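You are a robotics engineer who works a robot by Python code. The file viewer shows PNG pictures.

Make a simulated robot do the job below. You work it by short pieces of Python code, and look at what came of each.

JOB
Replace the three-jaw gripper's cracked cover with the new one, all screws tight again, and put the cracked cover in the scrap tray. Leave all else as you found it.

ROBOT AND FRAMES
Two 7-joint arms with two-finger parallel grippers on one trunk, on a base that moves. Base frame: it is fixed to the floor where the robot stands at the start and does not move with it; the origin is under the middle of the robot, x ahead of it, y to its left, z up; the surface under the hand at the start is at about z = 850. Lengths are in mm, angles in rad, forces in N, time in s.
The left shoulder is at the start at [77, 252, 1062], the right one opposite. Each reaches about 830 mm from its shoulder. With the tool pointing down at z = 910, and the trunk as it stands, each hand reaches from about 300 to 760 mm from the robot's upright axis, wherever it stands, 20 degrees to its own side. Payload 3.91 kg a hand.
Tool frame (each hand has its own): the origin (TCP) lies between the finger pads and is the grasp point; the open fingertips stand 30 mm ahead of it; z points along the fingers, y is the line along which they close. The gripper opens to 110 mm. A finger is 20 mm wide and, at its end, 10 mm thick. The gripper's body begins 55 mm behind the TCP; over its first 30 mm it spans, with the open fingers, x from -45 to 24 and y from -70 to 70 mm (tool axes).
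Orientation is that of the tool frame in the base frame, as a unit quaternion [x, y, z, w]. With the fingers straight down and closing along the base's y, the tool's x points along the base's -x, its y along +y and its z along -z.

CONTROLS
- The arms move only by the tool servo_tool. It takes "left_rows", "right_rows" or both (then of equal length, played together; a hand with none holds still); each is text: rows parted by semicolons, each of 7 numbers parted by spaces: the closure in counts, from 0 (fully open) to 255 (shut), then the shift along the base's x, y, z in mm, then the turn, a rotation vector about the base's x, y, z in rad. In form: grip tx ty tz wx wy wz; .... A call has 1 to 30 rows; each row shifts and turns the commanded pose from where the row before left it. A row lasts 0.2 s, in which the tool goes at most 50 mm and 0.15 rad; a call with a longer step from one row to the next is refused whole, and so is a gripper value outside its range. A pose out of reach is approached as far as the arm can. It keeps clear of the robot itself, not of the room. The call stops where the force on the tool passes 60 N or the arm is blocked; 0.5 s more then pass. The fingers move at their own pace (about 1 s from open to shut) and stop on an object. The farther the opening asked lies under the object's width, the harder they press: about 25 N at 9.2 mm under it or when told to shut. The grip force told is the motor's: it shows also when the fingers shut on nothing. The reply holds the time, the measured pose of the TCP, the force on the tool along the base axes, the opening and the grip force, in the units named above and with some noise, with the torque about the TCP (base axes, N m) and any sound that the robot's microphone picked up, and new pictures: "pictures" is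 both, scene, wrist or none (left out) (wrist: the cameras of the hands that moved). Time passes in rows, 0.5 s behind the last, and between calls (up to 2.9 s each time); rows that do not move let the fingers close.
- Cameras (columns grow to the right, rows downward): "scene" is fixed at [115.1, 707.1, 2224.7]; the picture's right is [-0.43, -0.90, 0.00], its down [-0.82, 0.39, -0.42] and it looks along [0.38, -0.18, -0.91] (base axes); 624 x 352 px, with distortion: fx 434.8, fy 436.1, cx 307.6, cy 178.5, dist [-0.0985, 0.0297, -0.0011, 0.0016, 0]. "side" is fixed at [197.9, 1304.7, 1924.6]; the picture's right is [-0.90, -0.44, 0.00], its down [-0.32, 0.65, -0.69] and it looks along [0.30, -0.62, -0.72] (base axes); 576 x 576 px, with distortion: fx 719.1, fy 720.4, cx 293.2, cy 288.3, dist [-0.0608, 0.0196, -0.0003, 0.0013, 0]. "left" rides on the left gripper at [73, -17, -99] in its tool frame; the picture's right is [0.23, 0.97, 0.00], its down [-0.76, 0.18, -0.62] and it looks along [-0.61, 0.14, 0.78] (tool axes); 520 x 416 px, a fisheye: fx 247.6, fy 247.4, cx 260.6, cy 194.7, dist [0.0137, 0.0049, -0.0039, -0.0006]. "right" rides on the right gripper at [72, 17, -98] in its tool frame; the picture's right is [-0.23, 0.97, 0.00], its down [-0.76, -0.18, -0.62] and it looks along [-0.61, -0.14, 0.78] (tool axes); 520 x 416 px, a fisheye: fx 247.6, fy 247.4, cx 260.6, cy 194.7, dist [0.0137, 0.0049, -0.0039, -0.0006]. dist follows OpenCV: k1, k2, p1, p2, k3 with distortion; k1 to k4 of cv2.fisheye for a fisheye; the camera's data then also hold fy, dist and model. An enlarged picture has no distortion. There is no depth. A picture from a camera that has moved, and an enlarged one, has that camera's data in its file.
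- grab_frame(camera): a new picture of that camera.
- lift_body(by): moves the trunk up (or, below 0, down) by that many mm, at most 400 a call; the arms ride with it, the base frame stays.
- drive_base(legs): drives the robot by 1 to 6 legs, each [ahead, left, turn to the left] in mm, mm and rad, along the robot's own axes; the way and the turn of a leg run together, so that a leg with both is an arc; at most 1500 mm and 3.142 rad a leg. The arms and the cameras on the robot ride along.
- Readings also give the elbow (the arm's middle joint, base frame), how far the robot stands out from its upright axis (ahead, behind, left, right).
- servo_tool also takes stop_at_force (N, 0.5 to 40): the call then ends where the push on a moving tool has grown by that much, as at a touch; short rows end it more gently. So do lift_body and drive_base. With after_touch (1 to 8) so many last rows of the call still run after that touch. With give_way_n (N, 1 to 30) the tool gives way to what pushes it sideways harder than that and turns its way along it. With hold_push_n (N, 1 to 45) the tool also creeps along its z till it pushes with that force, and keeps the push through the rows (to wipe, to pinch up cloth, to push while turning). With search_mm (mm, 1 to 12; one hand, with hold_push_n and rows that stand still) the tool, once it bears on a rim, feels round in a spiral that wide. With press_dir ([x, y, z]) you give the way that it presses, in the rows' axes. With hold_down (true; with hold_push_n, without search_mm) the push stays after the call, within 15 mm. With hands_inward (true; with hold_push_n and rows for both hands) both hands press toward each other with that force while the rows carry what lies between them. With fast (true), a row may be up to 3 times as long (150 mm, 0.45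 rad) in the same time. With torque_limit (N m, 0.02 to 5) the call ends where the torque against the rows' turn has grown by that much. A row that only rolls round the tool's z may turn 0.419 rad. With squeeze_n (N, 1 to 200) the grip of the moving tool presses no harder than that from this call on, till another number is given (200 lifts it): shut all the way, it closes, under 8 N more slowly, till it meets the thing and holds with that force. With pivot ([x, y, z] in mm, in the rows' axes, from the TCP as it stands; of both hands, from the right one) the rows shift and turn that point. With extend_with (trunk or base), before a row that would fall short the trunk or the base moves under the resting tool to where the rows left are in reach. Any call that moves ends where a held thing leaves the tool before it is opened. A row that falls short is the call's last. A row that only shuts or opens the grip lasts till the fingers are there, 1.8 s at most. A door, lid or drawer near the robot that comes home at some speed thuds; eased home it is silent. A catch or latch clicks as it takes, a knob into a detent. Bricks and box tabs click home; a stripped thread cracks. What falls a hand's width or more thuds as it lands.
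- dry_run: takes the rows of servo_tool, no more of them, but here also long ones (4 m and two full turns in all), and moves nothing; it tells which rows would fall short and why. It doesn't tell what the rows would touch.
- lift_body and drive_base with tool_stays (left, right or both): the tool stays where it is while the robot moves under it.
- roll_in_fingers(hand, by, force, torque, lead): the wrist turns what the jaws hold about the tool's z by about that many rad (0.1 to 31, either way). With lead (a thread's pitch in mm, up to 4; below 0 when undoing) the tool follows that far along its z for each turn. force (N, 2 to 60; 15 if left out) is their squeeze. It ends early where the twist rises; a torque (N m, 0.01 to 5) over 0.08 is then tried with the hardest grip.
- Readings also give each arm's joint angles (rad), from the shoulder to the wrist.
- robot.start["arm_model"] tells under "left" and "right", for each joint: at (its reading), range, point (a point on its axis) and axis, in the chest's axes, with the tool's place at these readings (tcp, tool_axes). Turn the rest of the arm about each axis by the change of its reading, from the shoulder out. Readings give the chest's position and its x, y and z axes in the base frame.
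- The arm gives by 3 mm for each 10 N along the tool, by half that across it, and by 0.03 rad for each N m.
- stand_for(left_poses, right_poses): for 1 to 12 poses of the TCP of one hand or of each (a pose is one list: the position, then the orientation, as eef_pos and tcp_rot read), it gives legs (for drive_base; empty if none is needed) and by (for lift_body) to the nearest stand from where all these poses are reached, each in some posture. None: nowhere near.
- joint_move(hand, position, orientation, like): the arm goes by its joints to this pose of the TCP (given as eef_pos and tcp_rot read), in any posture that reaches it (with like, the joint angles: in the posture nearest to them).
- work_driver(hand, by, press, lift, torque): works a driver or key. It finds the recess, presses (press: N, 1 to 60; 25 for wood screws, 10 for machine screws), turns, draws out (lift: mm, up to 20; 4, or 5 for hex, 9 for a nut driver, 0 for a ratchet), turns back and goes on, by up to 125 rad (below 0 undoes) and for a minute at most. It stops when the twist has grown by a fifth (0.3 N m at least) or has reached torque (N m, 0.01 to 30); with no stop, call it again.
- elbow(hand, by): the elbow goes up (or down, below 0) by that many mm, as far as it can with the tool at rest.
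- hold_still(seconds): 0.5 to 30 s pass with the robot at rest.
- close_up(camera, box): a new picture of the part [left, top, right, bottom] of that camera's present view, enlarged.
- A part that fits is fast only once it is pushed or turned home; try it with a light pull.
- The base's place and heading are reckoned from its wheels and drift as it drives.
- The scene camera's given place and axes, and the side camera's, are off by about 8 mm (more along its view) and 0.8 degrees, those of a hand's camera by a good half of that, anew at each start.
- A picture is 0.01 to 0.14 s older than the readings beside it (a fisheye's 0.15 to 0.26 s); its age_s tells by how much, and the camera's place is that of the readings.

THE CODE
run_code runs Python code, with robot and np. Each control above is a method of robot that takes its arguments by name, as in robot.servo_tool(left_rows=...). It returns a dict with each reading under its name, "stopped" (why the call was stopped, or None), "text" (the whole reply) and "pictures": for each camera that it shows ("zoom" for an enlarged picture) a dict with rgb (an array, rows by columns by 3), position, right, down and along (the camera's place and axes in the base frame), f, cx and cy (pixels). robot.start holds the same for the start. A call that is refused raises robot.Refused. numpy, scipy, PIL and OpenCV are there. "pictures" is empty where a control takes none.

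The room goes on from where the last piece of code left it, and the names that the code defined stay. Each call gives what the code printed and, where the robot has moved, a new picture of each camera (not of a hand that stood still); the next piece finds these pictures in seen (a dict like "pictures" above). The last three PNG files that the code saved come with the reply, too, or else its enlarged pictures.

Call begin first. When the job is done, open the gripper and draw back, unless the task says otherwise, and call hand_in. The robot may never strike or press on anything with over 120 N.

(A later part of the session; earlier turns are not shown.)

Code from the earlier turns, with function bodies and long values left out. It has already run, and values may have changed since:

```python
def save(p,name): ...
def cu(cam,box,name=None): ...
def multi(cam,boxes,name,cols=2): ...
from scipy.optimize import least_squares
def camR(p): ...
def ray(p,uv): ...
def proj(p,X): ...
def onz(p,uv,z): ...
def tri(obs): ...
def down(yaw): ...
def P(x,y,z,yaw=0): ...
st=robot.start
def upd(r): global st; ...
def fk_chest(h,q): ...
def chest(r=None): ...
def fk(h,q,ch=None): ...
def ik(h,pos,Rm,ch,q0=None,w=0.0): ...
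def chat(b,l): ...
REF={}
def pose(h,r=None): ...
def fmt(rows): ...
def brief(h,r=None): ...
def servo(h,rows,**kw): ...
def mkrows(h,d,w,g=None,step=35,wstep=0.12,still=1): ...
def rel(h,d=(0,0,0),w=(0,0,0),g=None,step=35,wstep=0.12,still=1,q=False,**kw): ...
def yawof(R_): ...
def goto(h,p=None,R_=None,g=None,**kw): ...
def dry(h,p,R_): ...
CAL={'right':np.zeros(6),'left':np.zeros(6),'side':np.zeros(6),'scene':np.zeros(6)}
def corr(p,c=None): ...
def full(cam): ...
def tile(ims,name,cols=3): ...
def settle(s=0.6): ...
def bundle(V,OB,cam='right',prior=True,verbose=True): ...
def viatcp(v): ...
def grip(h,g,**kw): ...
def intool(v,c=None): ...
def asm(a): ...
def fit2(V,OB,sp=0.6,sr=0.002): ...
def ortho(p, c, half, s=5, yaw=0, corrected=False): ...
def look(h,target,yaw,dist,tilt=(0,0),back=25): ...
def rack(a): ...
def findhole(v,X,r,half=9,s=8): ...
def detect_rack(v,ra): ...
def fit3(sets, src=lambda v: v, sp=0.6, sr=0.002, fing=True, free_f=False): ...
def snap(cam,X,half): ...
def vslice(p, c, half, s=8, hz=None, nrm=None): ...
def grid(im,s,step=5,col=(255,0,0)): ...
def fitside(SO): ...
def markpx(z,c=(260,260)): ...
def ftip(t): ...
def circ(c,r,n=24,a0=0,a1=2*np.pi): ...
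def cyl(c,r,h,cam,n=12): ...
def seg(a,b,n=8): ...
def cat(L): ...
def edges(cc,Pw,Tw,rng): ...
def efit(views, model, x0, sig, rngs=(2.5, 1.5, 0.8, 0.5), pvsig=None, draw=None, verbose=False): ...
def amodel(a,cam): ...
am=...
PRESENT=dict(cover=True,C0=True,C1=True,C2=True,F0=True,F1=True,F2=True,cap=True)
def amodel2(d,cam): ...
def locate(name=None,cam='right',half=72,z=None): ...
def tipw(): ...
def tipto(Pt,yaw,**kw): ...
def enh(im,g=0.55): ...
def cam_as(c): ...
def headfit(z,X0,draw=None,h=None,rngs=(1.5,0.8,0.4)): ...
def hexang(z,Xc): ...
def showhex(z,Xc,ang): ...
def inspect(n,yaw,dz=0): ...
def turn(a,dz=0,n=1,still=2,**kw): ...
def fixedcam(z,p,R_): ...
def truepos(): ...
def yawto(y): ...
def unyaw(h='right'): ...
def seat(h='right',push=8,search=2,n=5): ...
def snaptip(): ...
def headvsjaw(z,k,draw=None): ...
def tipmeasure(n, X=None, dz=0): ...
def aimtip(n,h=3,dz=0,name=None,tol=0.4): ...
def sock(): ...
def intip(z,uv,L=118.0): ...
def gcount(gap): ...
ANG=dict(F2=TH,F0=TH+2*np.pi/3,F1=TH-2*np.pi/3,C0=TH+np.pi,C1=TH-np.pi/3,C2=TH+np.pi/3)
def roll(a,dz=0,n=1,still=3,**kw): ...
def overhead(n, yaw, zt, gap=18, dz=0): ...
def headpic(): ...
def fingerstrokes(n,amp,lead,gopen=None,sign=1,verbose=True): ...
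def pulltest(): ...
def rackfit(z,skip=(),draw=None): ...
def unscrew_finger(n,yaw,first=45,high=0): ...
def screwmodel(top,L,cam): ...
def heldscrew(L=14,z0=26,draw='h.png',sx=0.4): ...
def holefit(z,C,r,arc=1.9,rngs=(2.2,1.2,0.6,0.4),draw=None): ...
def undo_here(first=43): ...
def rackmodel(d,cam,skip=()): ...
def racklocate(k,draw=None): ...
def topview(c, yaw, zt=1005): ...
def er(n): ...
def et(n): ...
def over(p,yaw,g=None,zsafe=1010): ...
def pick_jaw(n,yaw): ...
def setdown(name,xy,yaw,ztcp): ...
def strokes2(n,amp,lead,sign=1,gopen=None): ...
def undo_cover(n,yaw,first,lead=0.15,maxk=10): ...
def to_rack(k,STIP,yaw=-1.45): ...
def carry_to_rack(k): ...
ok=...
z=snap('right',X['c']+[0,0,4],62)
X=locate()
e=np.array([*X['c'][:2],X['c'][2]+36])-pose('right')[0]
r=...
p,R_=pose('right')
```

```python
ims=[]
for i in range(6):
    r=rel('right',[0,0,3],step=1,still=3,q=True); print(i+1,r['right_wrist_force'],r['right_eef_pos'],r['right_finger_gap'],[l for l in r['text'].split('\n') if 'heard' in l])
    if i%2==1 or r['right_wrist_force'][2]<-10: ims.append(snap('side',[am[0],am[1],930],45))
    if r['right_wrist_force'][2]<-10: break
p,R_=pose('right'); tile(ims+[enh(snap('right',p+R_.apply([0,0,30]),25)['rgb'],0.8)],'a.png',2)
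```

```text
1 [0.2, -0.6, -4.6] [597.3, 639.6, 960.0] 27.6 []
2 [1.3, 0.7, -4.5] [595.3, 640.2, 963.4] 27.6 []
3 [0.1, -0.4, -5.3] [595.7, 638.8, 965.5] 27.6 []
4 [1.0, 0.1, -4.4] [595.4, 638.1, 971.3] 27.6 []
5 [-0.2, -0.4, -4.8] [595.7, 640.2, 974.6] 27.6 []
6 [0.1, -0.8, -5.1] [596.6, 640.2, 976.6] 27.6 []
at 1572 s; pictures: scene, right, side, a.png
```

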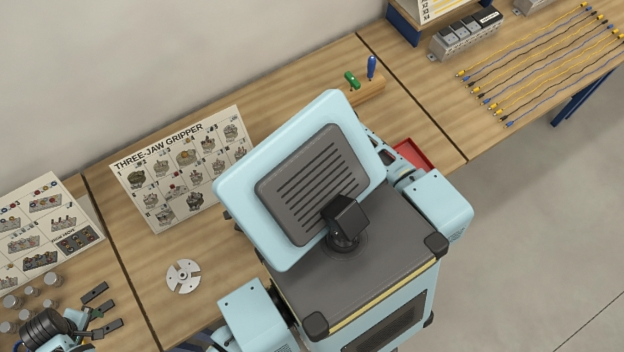

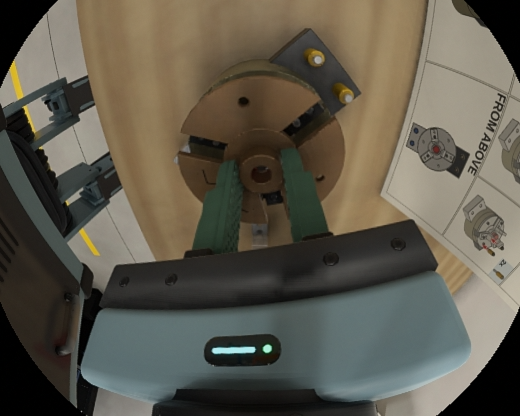

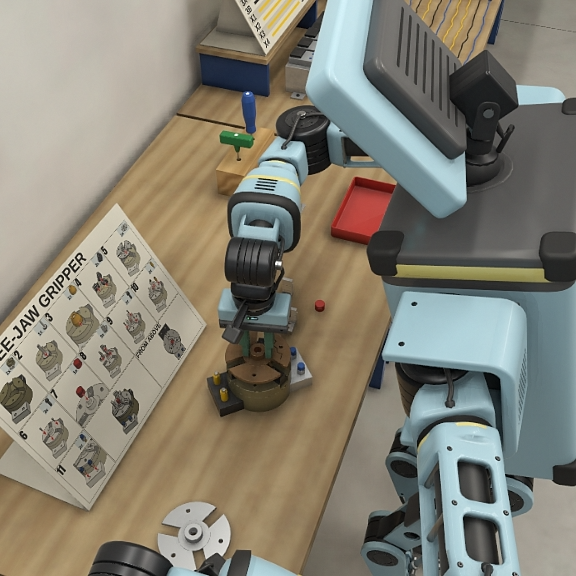

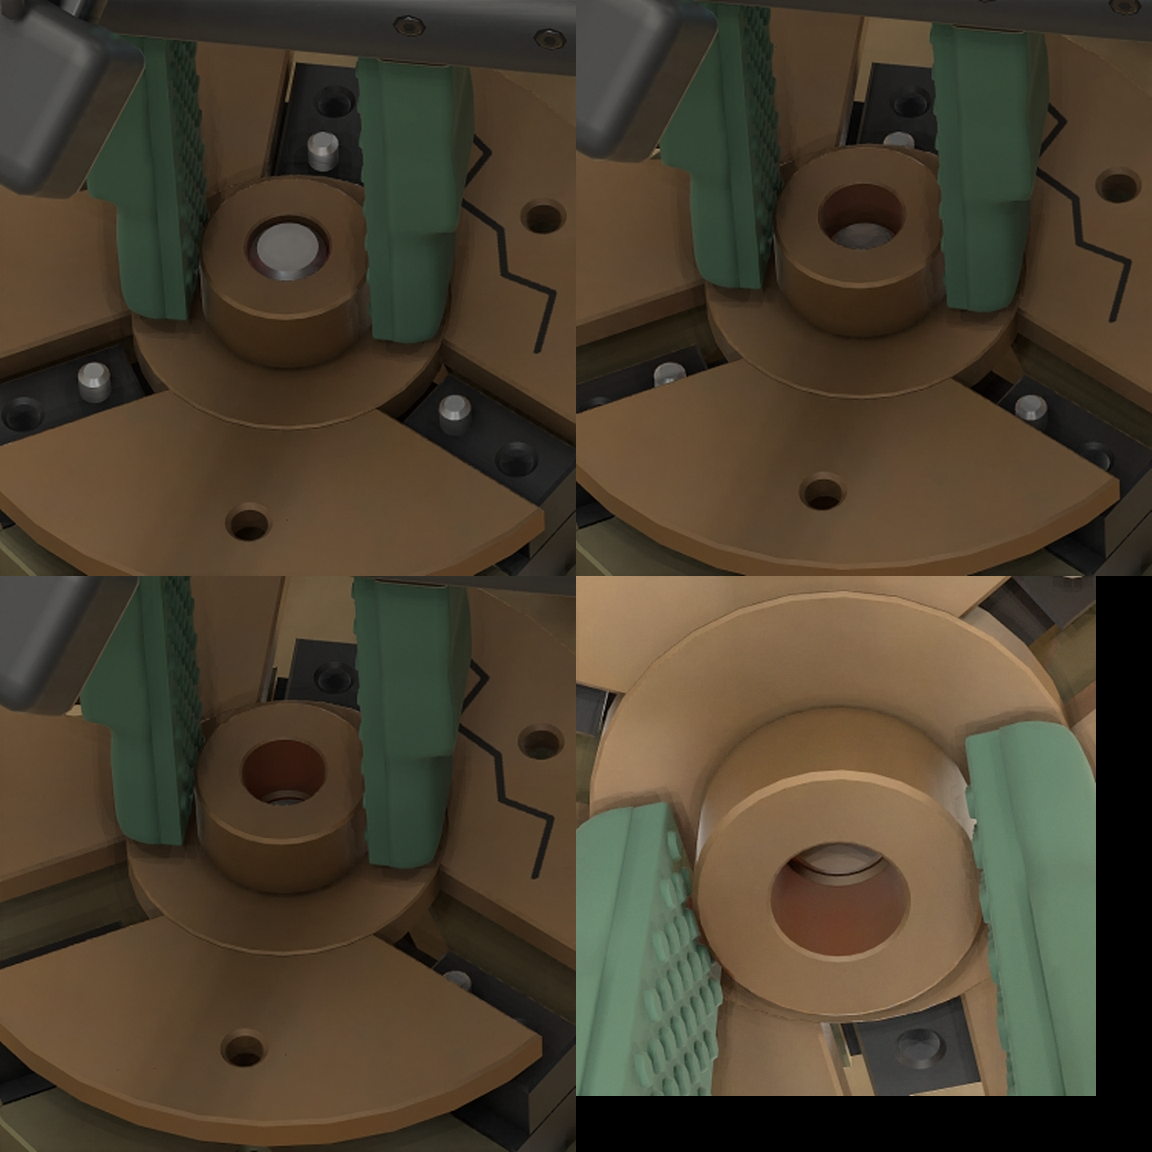

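```python
r=rel('right',[0,0,20],step=2,stop_at_force=6); r=rel('right',[0,0,30],step=10); settle(1.0); brief('right')
goto('right',[600,330,1030],-1.24,step=25,q=True); settle(1.0); brief('right')
p,R_=pose('right')
tile([snap('side',[am[0],am[1],915],66),snap('side',p+R_.apply([0,0,35]),70),snap('side',[583,115,860],120)],'a.png')
```

```text
right t 1574.6 p [597.1 640.4 994.9] yaw -1.243 z -0.004 -0.002 F [0.3, 0.9, -5.1] T [0.03, -0.01, -0.03] gap 27.6 25.9 stop None
   > right joints allow a turn about the tool's z of: [3.142, -2.967]
right t 1575.6 p [ 596.1  639.1 1027.5] yaw -1.243 z -0.004 -0.002 F [0.3, 0.1, -5.4] T [0.01, 0.02, 0.01] gap 27.6 25.3 stop None
   > right joints allow a turn about the tool's z of: [3.142, -2.967]
right t 1576.6 p [ 596.1  639.2 1027.2] yaw -1.243 z -0.004 -0.002 F [-0.1, -1.1, -3.5] T [-0.02, -0.01, -0.02] gap 27.6 24.7 stop None
right t 1580.8 p [ 600.6  330.1 1031.1] yaw -1.243 z -0.004 -0.002 F [-0.3, 0.1, -4.5] T [-0.04, -0.01, 0.01] gap 27.6 24.5 stop None
at 1581 s; pictures: scene, right, side, a.png
```

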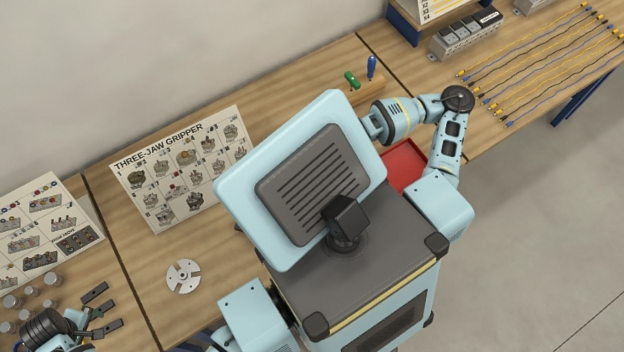

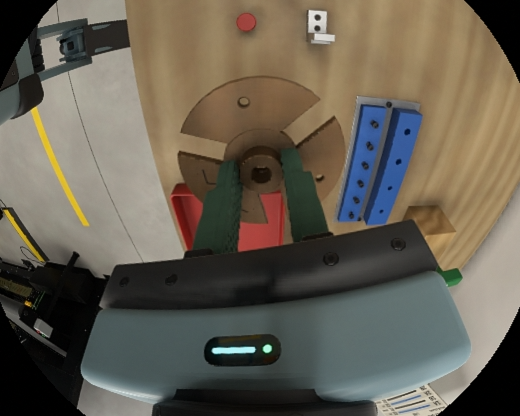

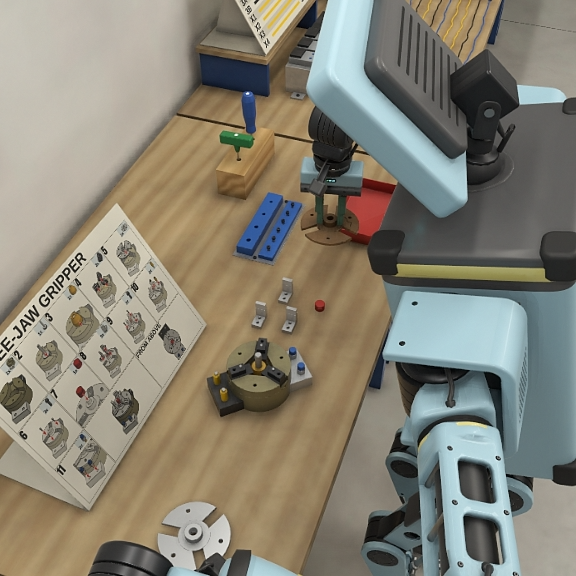

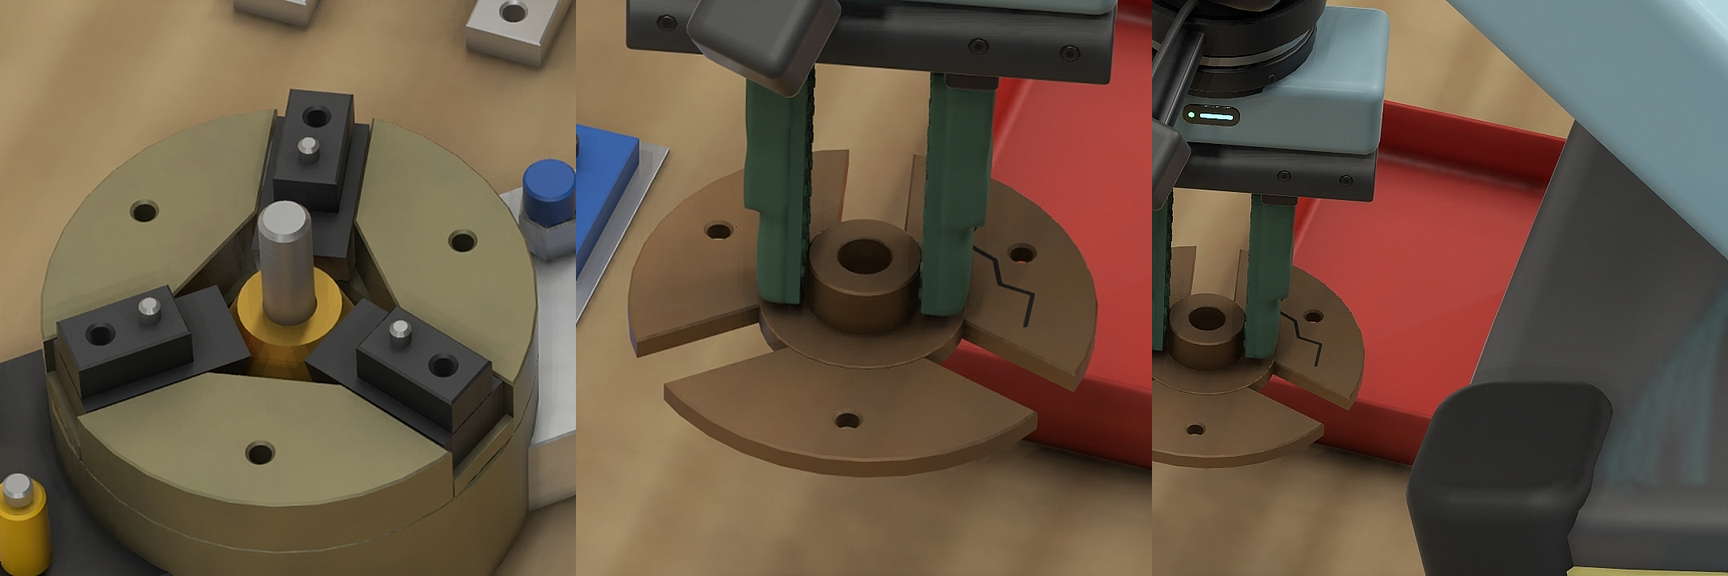

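```python
tz=REF['side_tray']; 
o=ortho(tz,[590,100,872],130,3,yaw=0.115); 
goto('right',[592,130,1000],-1.24,step=25); settle(0.5)
f=viatcp(dict(full('right'),tcp=pose('right')))
o2=ortho(f,[590,100,872],130,3,yaw=0.115)
tile([grid(o,3,10),grid(o2,3,10)],'a.png')
```

```text
right t 1583.5 p [591.8 130.3 998.8] yaw -1.235 z 0.008 -0.003 F [-0.5, 0.7, -2.8] T [0.0, 0.0, -0.01] gap 27.6 25.2 stop None
   > right joints allow a turn about the tool's z of: [4.014, -1.745]
at 1584 s; pictures: scene, right, side, a.png
```

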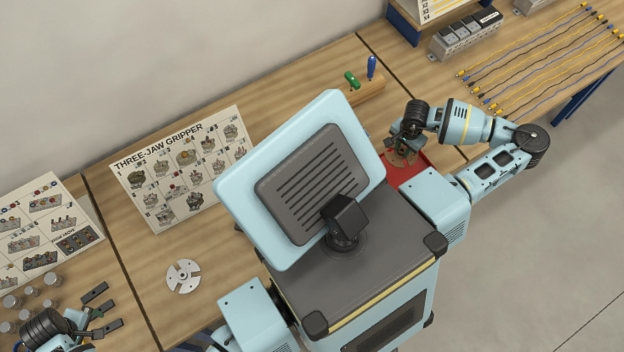

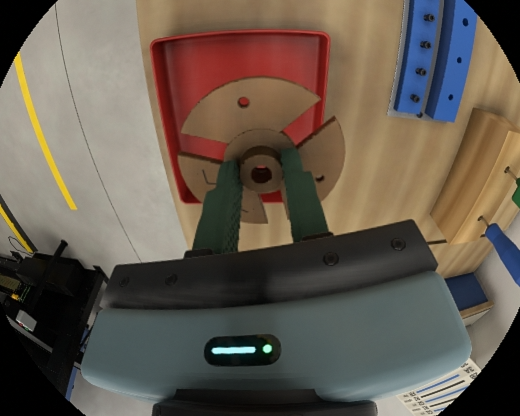

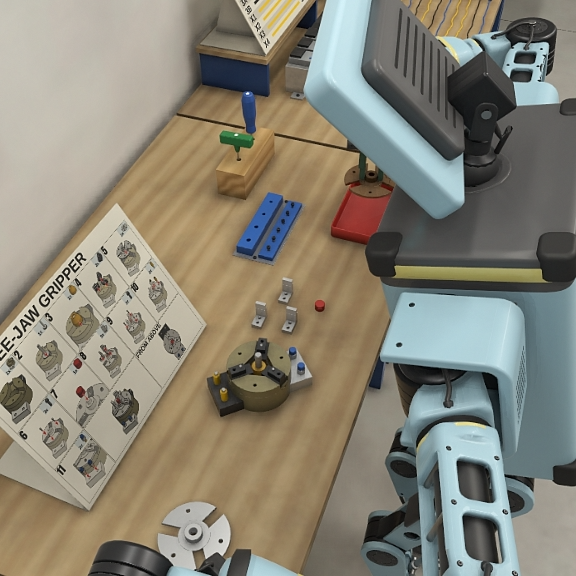

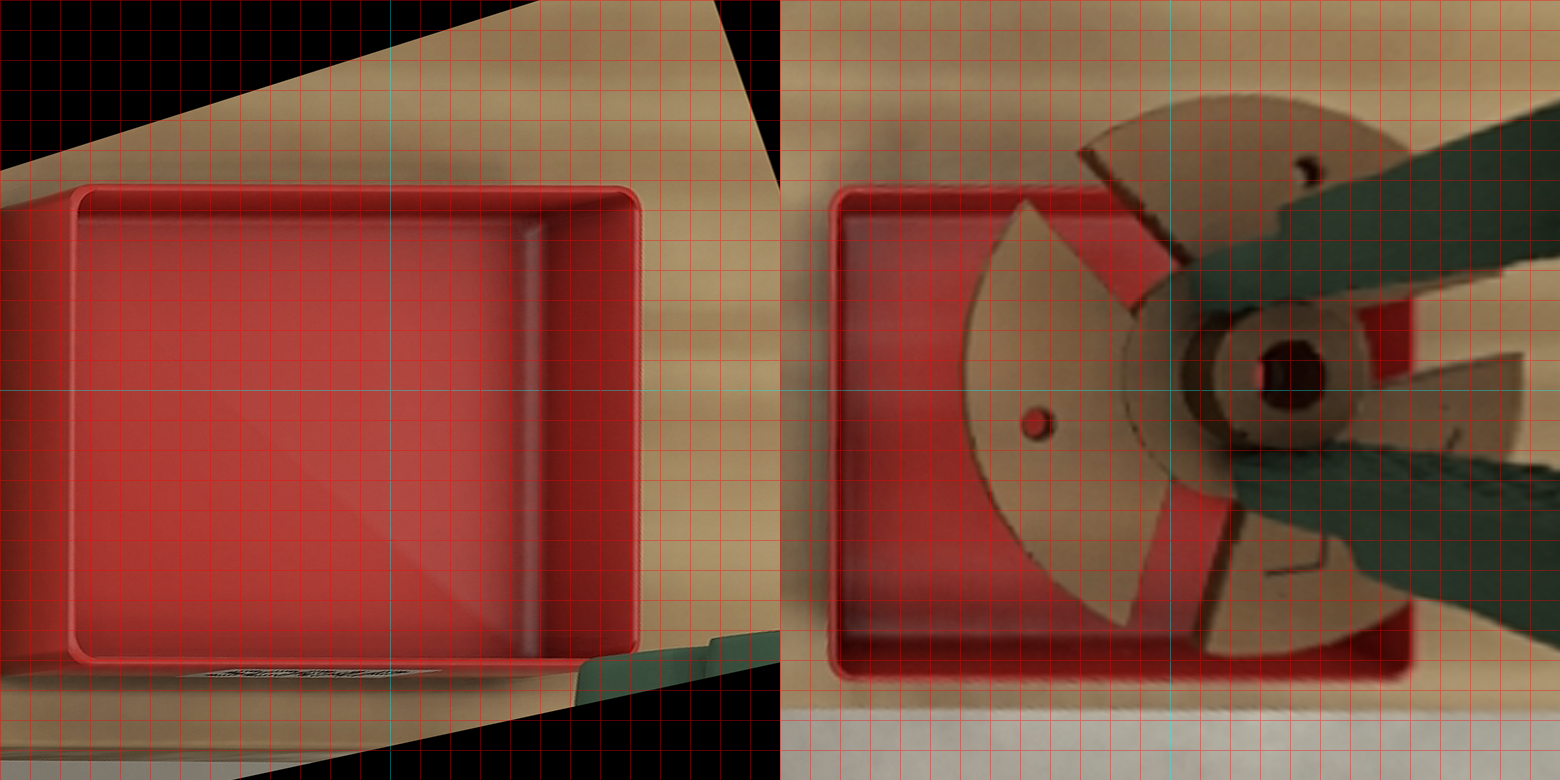

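```python
goto('right',[576.5,112,950],-1.24,step=20,q=True)
r=rel('right',[0,0,-70],step=4,stop_at_force=5,still=0); settle(0.5); brief('right')
assert pose('right')[0][2]<897
grip('right',gcount(45)); rel('right',[0,0,100],q=True); settle(0.5)
for p in ([551,935,1000],[551,935,890],[560,900,950]): print(p,end=' '); dry('left',p,0.5); 
dry('right',[560,930,900],-0.3)
```

```text
right t 1588.5 p [576.1 112.4 894.9] yaw -1.235 z -0.002 0.001 F [-0.4, -0.5, -4.8] T [-0.01, -0.03, 0.02] gap 27.6 25.1 stop stopped in row 15 (right hand): the force on the tool changed by as much as was asked; the commanded pose now lies on the row's line, as far along as the tool got
   > right joints allow a turn about the tool's z of: [4.014, -1.92]
   > stopped in row 15 (right hand): the force on the tool changed by as much as was asked; the commanded pose now lies on the row's line, as far along as the tool got
right t 1589.0 p [576.2 112.4 895. ] yaw -1.235 z -0.002 0.001 F [-0.3, 0.7, -4.4] T [-0.01, 0.0, 0.01] gap 27.6 25.4 stop None
[551, 935, 1000] every row is in reach
[551, 935, 890] every row is in reach
[560, 900, 950] every row is in reach
right hand would fall short: row 1 (row 1: joint 4 at its end (1 is at the shoulder); short by 726.0 mm and 0.82 rad; no clear posture reaches the last pose from here; it does with the base 0.0 mm ahead and 200.0 to the left; with extend_with the robot looks for a place from which the rows are in reach)
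at 1591 s; pictures: scene, right, side
```

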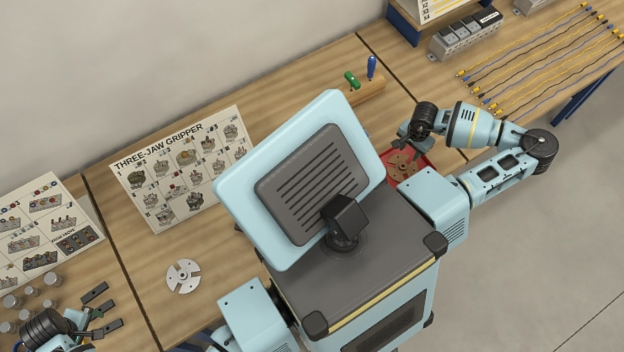

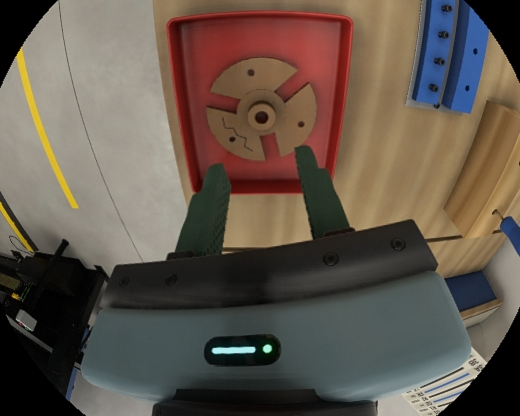

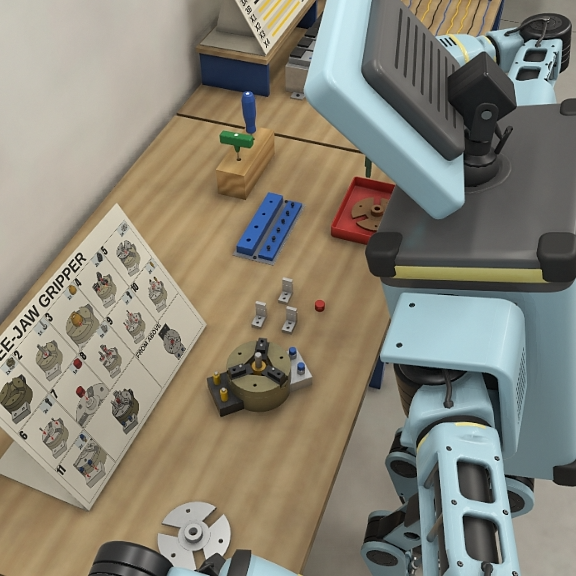

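```python
zn=snap('side',[551,935,860],75)
def covmodel(d,cam,zb=12.5):
    c=np.array([d[0],d[1],d[2]]); L=[]
    for k in range(3):
        b=d[3]+k*2*np.pi/3; e1=np.array([np.cos(b),np.sin(b),0]); e2=np.array([-np.sin(b),np.cos(b),0])
        L+=[circ(c,56.4,16,b+0.25,b+2*np.pi/3-0.25),circ(c-43*e1,3.4,12),seg(c+27*e1+8.2*e2,c+53*e1+8.2*e2,5),seg(c+27*e1-8.2*e2,c+53*e1-8.2*e2,5)]
    L+=[circ(c+[0,0,zb],6.7,16)]
    return cat(L)
save(grid(ortho(zn,[555,935,853],75,5),5,10),'a.png')
for p in ([580,300,1000],[580,300,890],[515,490,890],[520,780,890]): print(p,end=' '); dry('left',p,0.0); 
for p in ([580,300,890],[515,490,890],[520,780,890]): print(p,end=' '); dry('right',p,-1.24)
```

```text
[580, 300, 1000] left hand would fall short: row 1 (row 1: joint 4 at its end (1 is at the shoulder); short by 629.0 mm and 0.628 rad; no clear posture reaches the last pose from here; it does with the base -71.0 mm ahead and -71.0 to the left; it does with the tool turned by [-0.524, 0.0, 0.0] rad about the base axes; with extend_with the robot looks for a place from which the rows are in reach)
[580, 300, 890] left hand would fall short: row 1 (row 1: joint 4 at its end (1 is at the shoulder); short by 658.0 mm and 0.646 rad; no clear posture reaches the last pose from here; it does with the base -71.0 mm ahead and -71.0 to the left; it does with the tool turned by [-0.524, 0.0, 0.0] rad about the base axes; with extend_with the robot looks for a place from which the rows are in reach)
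[515, 490, 890] left hand would fall short: row 1 (row 1: joint 4 at its end (1 is at the shoulder); short by 484.0 mm and 0.593 rad; another posture of the arm reaches the last pose; with extend_with the robot looks for a place from which the rows are in reach)
[520, 780, 890] every row is in reach
[580, 300, 890] every row is in reach
[515, 490, 890] right hand would fall short: row 1 (row 1: joint 4 at its end (1 is at the shoulder); short by 324.0 mm and 0.0 rad; another posture of the arm reaches the last pose; with extend_with the robot looks for a place from which the rows are in reach)
[520, 780, 890] right hand would fall short: row 1 (row 1: joint 4 at its end (1 is at the shoulder); short by 595.0 mm and 0.0 rad; no clear posture reaches the last pose from here; it does with the base 71.0 mm ahead and 71.0 to the left; it does with the tool turned by [0.489, 0.175, 0.0] rad about the base axes; with extend_with the robot looks for a place from which the rows are in reach)
at 1591 s; pictures: scene, side, a.png
```

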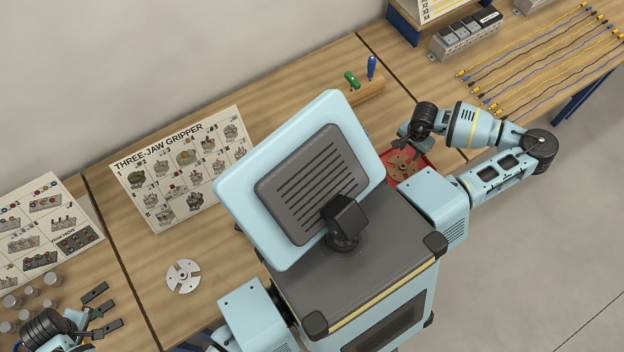

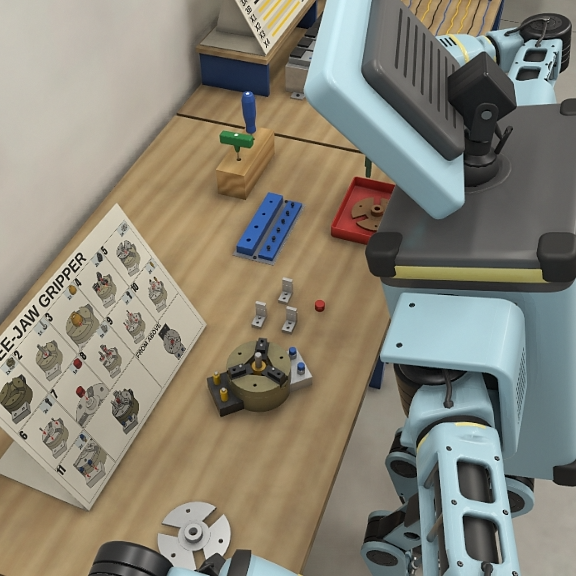

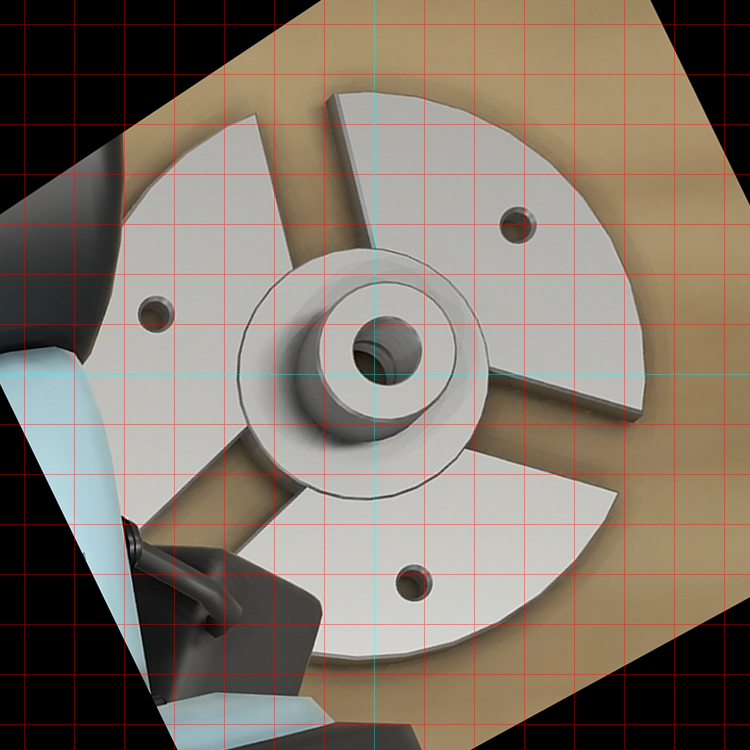

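```python
dn=efit([zn],covmodel,[555.2,937.4,853,0.25],[3,3,0.01,0.1],rngs=(3,1.5,0.8,0.5),verbose=True); print(dn)
goto('right',[640,330,1020],-1.24,q=True); goto('right',[620,600,1010],-1.24,q=True)
for p in ([575,775,1000],[575,775,890],[560,770,890],[590,790,890],[590,790,1000]): print(p,end=' '); dry('right',p,-1.24)
```

```text
inliers/total/med [(73, 130, 0.11)]
[555.14 937.49 853.     0.25]
[575, 775, 1000] right hand would fall short: row 1 (row 1: the arm would meet the robot's body; short by 40.0 mm and 0.0 rad; no clear posture reaches the last pose from here; it does with the base 71.0 mm ahead and 71.0 to the left; it does with the tool turned by [0.244, 0.087, 0.0] rad about the base axes; with extend_with the robot looks for a place from which the rows are in reach)
[575, 775, 890] right hand would fall short: row 1 (row 1: the arm would meet the robot's body; short by 46.0 mm and 0.0 rad; no clear posture reaches the last pose from here; it does with the base 71.0 mm ahead and 71.0 to the left; it does with the tool turned by [0.244, 0.087, 0.0] rad about the base axes; with extend_with the robot looks for a place from which the rows are in reach)
[560, 770, 890] right hand would fall short: row 1 (row 1: the arm would meet the robot's body; short by 43.0 mm and 0.0 rad; no clear posture reaches the last pose from here; it does with the base 71.0 mm ahead and 71.0 to the left; it does with the tool turned by [0.244, 0.087, 0.0] rad about the base axes; with extend_with the robot looks for a place from which the rows are in reach)
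[590, 790, 890] right hand would fall short: row 1 (row 1: the arm would meet the robot's body; short by 63.0 mm and 0.0 rad; no clear posture reaches the last pose from here; it does with the base 71.0 mm ahead and 71.0 to the left; it does with the tool turned by [0.489, 0.175, 0.0] rad about the base axes; with extend_with the robot looks for a place from which the rows are in reach)
[590, 790, 1000] right hand would fall short: row 1 (row 1: the arm would meet the robot's body; short by 55.0 mm and 0.0 rad; no clear posture reaches the last pose from here; it does with the base 71.0 mm ahead and 71.0 to the left; it does with the tool turned by [0.489, 0.175, 0.0] rad about the base axes; with extend_with the robot looks for a place from which the rows are in reach)
at 1596 s; pictures: scene, right, side
```

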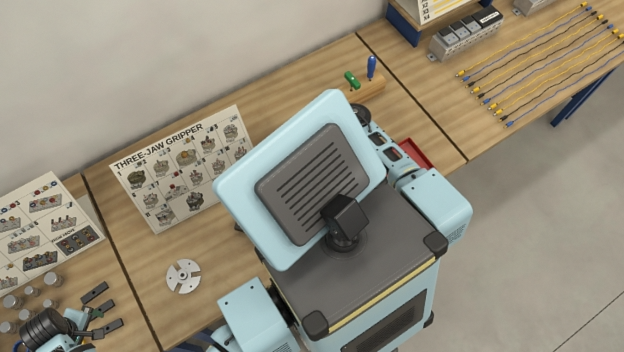

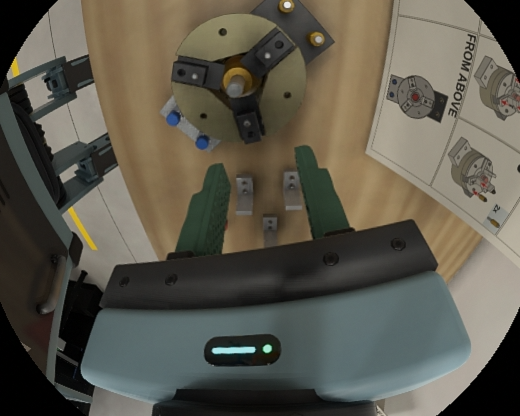

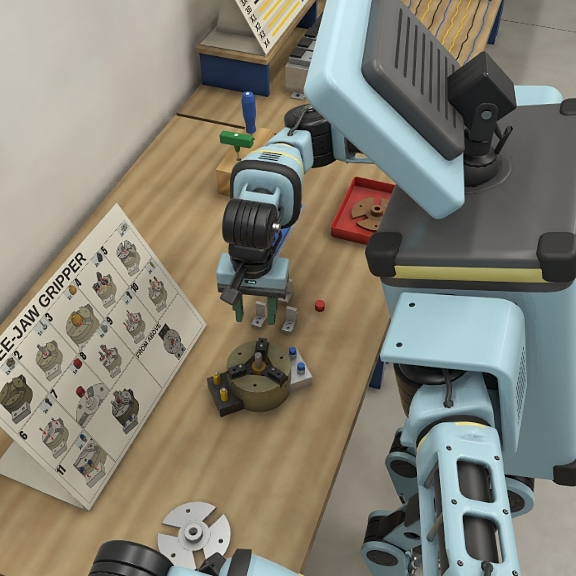

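```python
PRESENT['cover']=False
topview(am[:2],-1.5); z=snap('right',[am[0],am[1],915],75); OPEN1=z
topview(am[:2],0.0,1020); z2=snap('right',[am[0],am[1],915],75); OPEN2=z2
tile([grid(ortho(v,[am[0],am[1],922],62,6,yaw=ANG['F2']),6) for v in (z,z2)],'c.png')
goto('right',[680,330,1060],-1.0,q=True)
goto('left',[500,1000,1050],0.9,q=True); goto('left',[500,830,980],0.9); 
LF=[]
for g in [0,70,140,200]:
    grip('left',g); settle(); p,R_=pose('left'); gap=st['left_finger_gap']
    for sg in ([-1,1] if gap>30 else [0]):
        z=snap('left',p+R_.apply([0,sg*(gap/2+3),18]),30); z['gap']=gap; LF.append(z)
tile(LF[:4],'a.png',2); tile(LF[4:],'b.png',2); print([z['gap'] for z in LF])
```

```text
left t 1607.2 p [ 501.2  875.5 1000.8] yaw 0.902 z 0.004 -0.000 F [-1.5, 0.3, 0.3] T [0.05, 0.01, 0.0] gap 109.9 0.1 stop None
   > left hand out of reach, approached as far as the arm can: row 5 (row 5: joint 4 at its end (1 is at the shoulder); short by 21.0 mm and 0.0 rad)
   > left joints allow a turn about the tool's z of: [4.712, -1.047]
[109.9, 109.9, 79.9, 79.9, 50.2, 50.2, 23.8]
at 1613 s; pictures: scene, right, left, side, c.png, a.png, b.png
```

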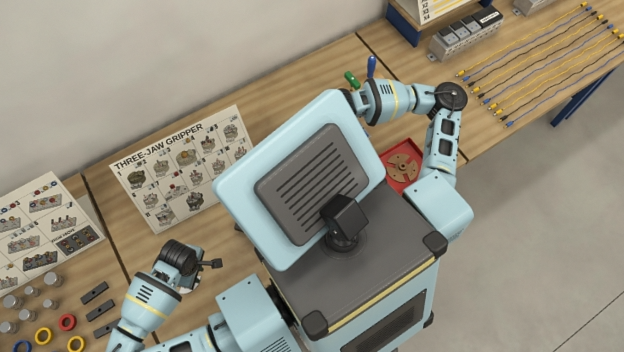

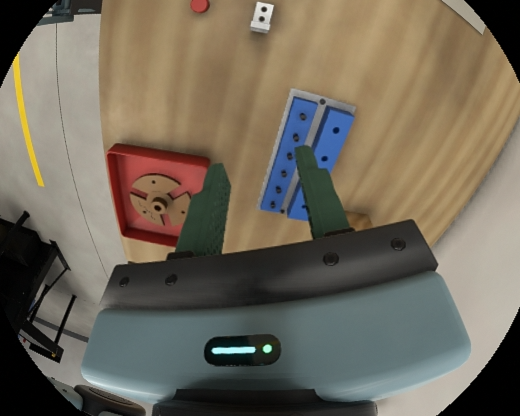

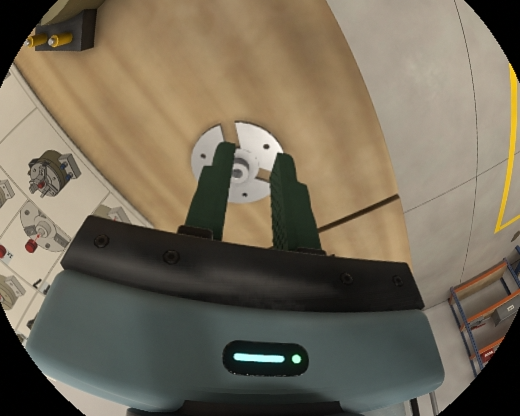

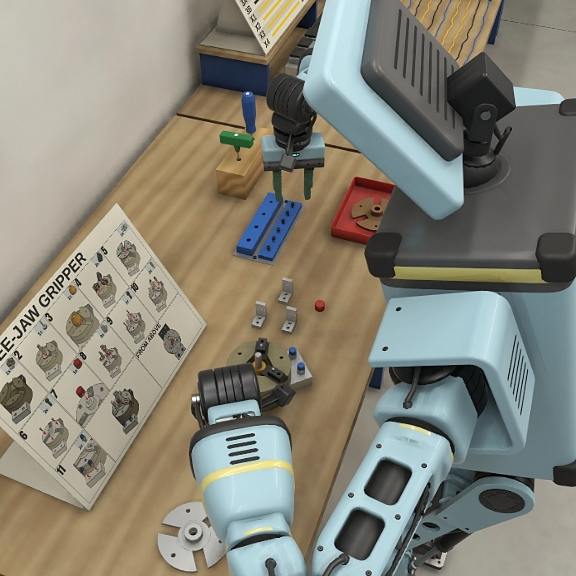

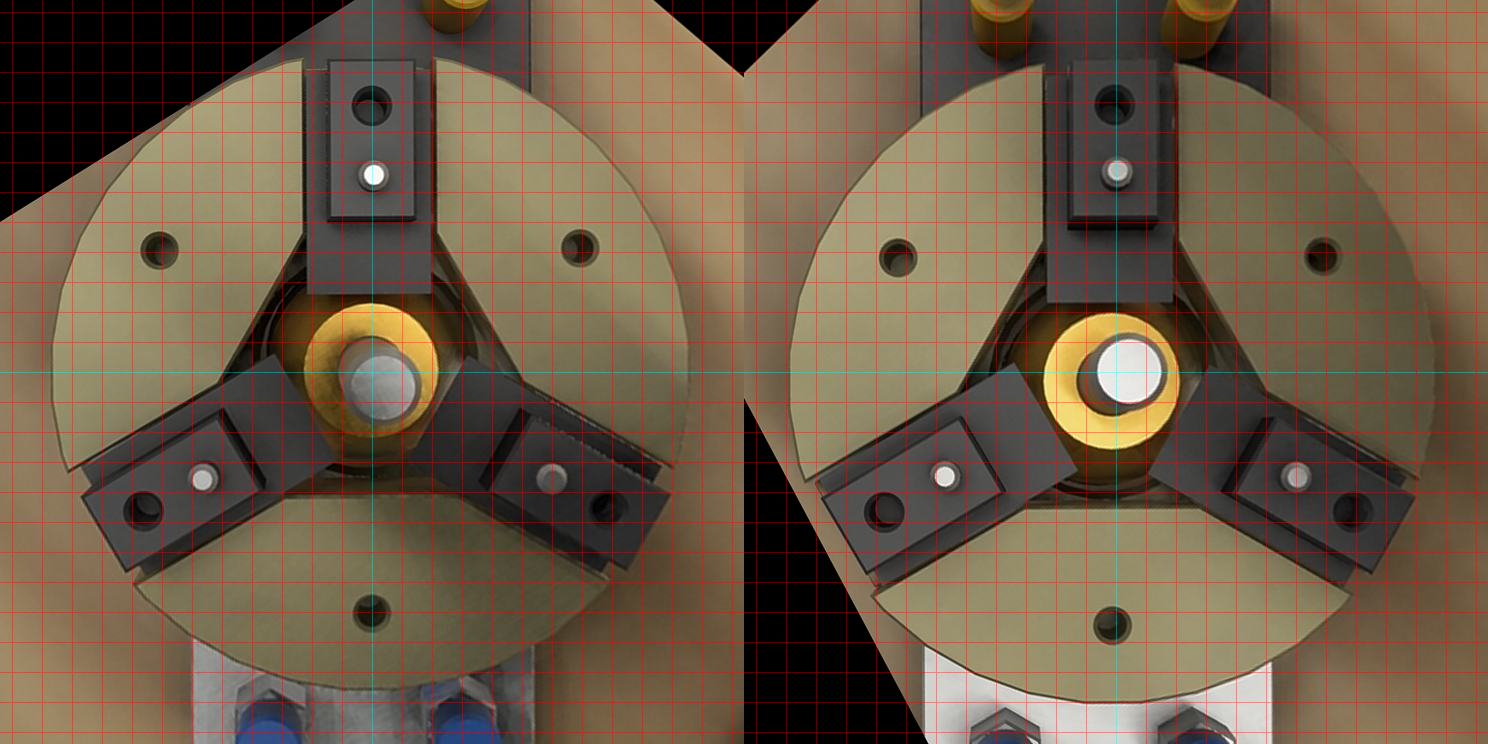

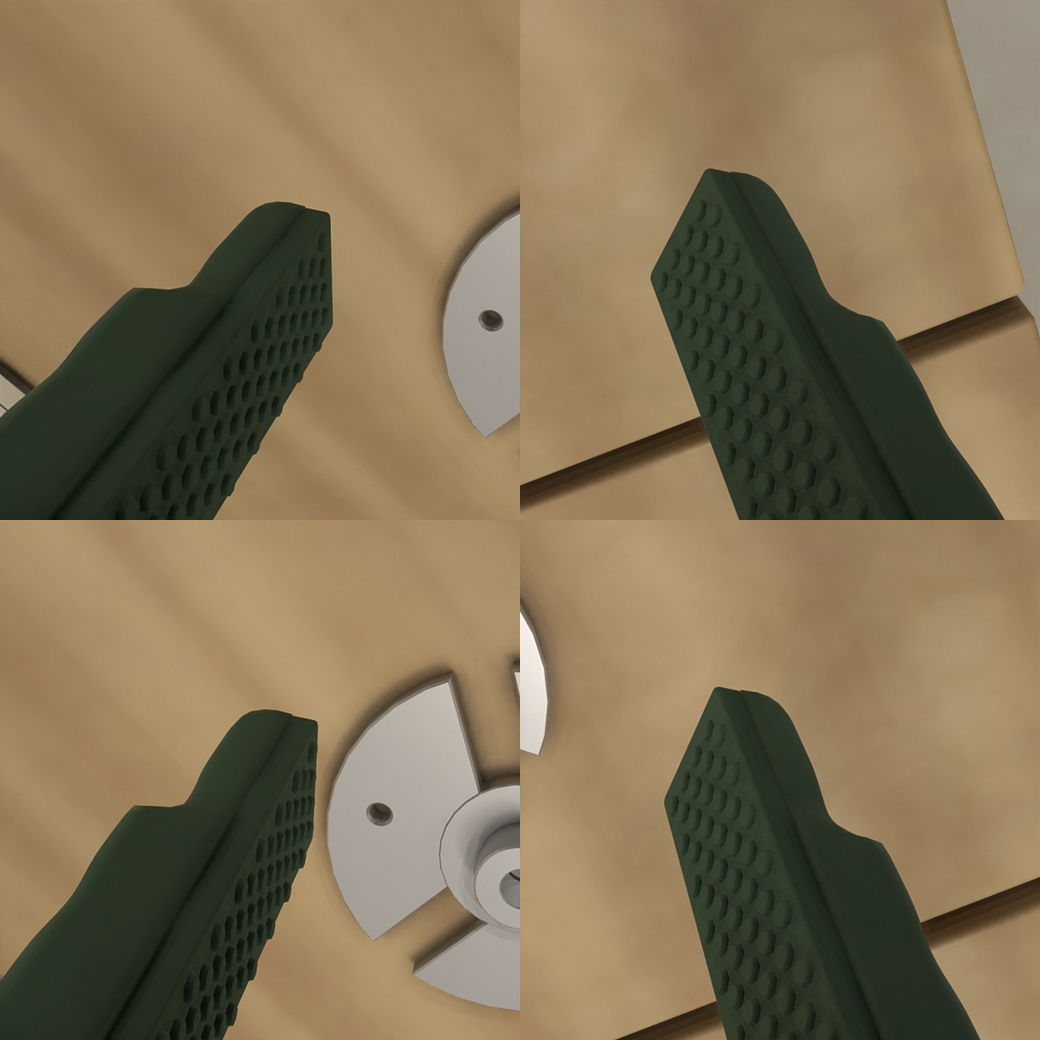

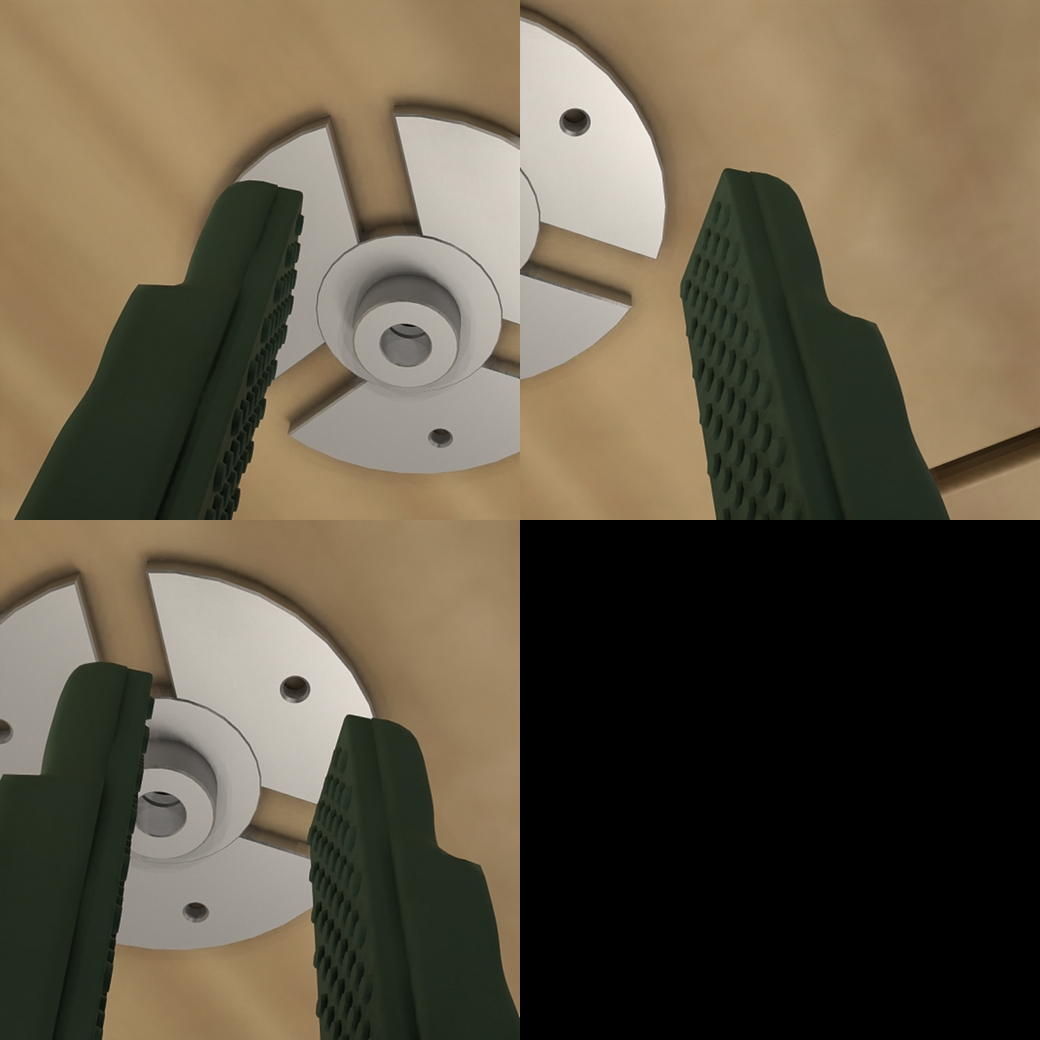

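```python
LO=[(0,1,-1,(330,213)),(0,-1,-1,(333,323)),(1,1,1,(709,168)),(1,-1,1,(651,277)),(2,1,-1,(318,722)),(2,-1,-1,(313,836)),(3,1,1,(716,687)),(3,-1,1,(665,802)),(4,1,-1,(303,193)),(5,1,1,(725,168)),(5,-1,1,(681,286)),(6,1,-1,(153,673)),(6,1,1,(346,715)),(6,-1,1,(309,834))]
def ffing(c):
    e=[]
    for i,sx,sy,uv in LO:
        cc=intool(LF[i],c); e+=list((proj(cc,[sx*9.65,sy*(LF[i]['gap']/2+0.74),30])-np.array(uv)%520)*150/cc['f']/0.15)
    return np.array(e)
s=least_squares(lambda c:np.r_[ffing(c),c[:3]/8,c[3:]/0.01],np.zeros(6),x_scale='jac'); CAL['left']=s.x; print(s.x[:3],s.x[3:]*1000,ffing(s.x).std()*0.15)
grip('left',0); NC=np.array([555.1,937.5,853]); LV=[]
for yaw,d,bk in [(0.9,100,0),(0.1,130,0),(-0.8,100,-10),(-1.8,120,-10),(-2.7,100,10),(-1.2,180,-20),(0.3,70,-10)]:
    p,R_=look('left',NC,yaw,d,(0,0),bk); r=goto('left',p,R_,q=True)
    if 'out of reach' in r['text']: brief('left')
    settle(0.5); LV.append(snap('left',NC,68))
brief('left')
D=[efit([v],covmodel,[555.1,937.5,853,0.25],[3,3,3,0.03],rngs=(4,2.5,1.5,0.8,0.5)) for v in LV]; print(np.array(D))
tile([ortho(v,NC,65,3) for v in LV],'a.png',4)
```

```text
[ 5.57 -2.87 -5.02] [-11.81  -6.84  -1.87] 0.11320731616904017
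left t 1633.1 p [564.1 942.  923. ] yaw 0.299 z 0.005 -0.003 F [0.4, 0.1, 0.0] T [0.02, -0.01, 0.02] gap 109.9 0.0 stop None
[[555.84 938.1  855.93   0.24]
 [554.91 937.33 854.77   0.23]
 [555.29 936.96 854.91   0.23]
 [554.12 936.71 853.87   0.23]
 [552.31 938.09 854.9    0.24]
 [554.35 935.6  855.18   0.23]
 [555.13 938.57 855.31   0.24]]
at 1633 s; pictures: scene, left, side, a.png
```

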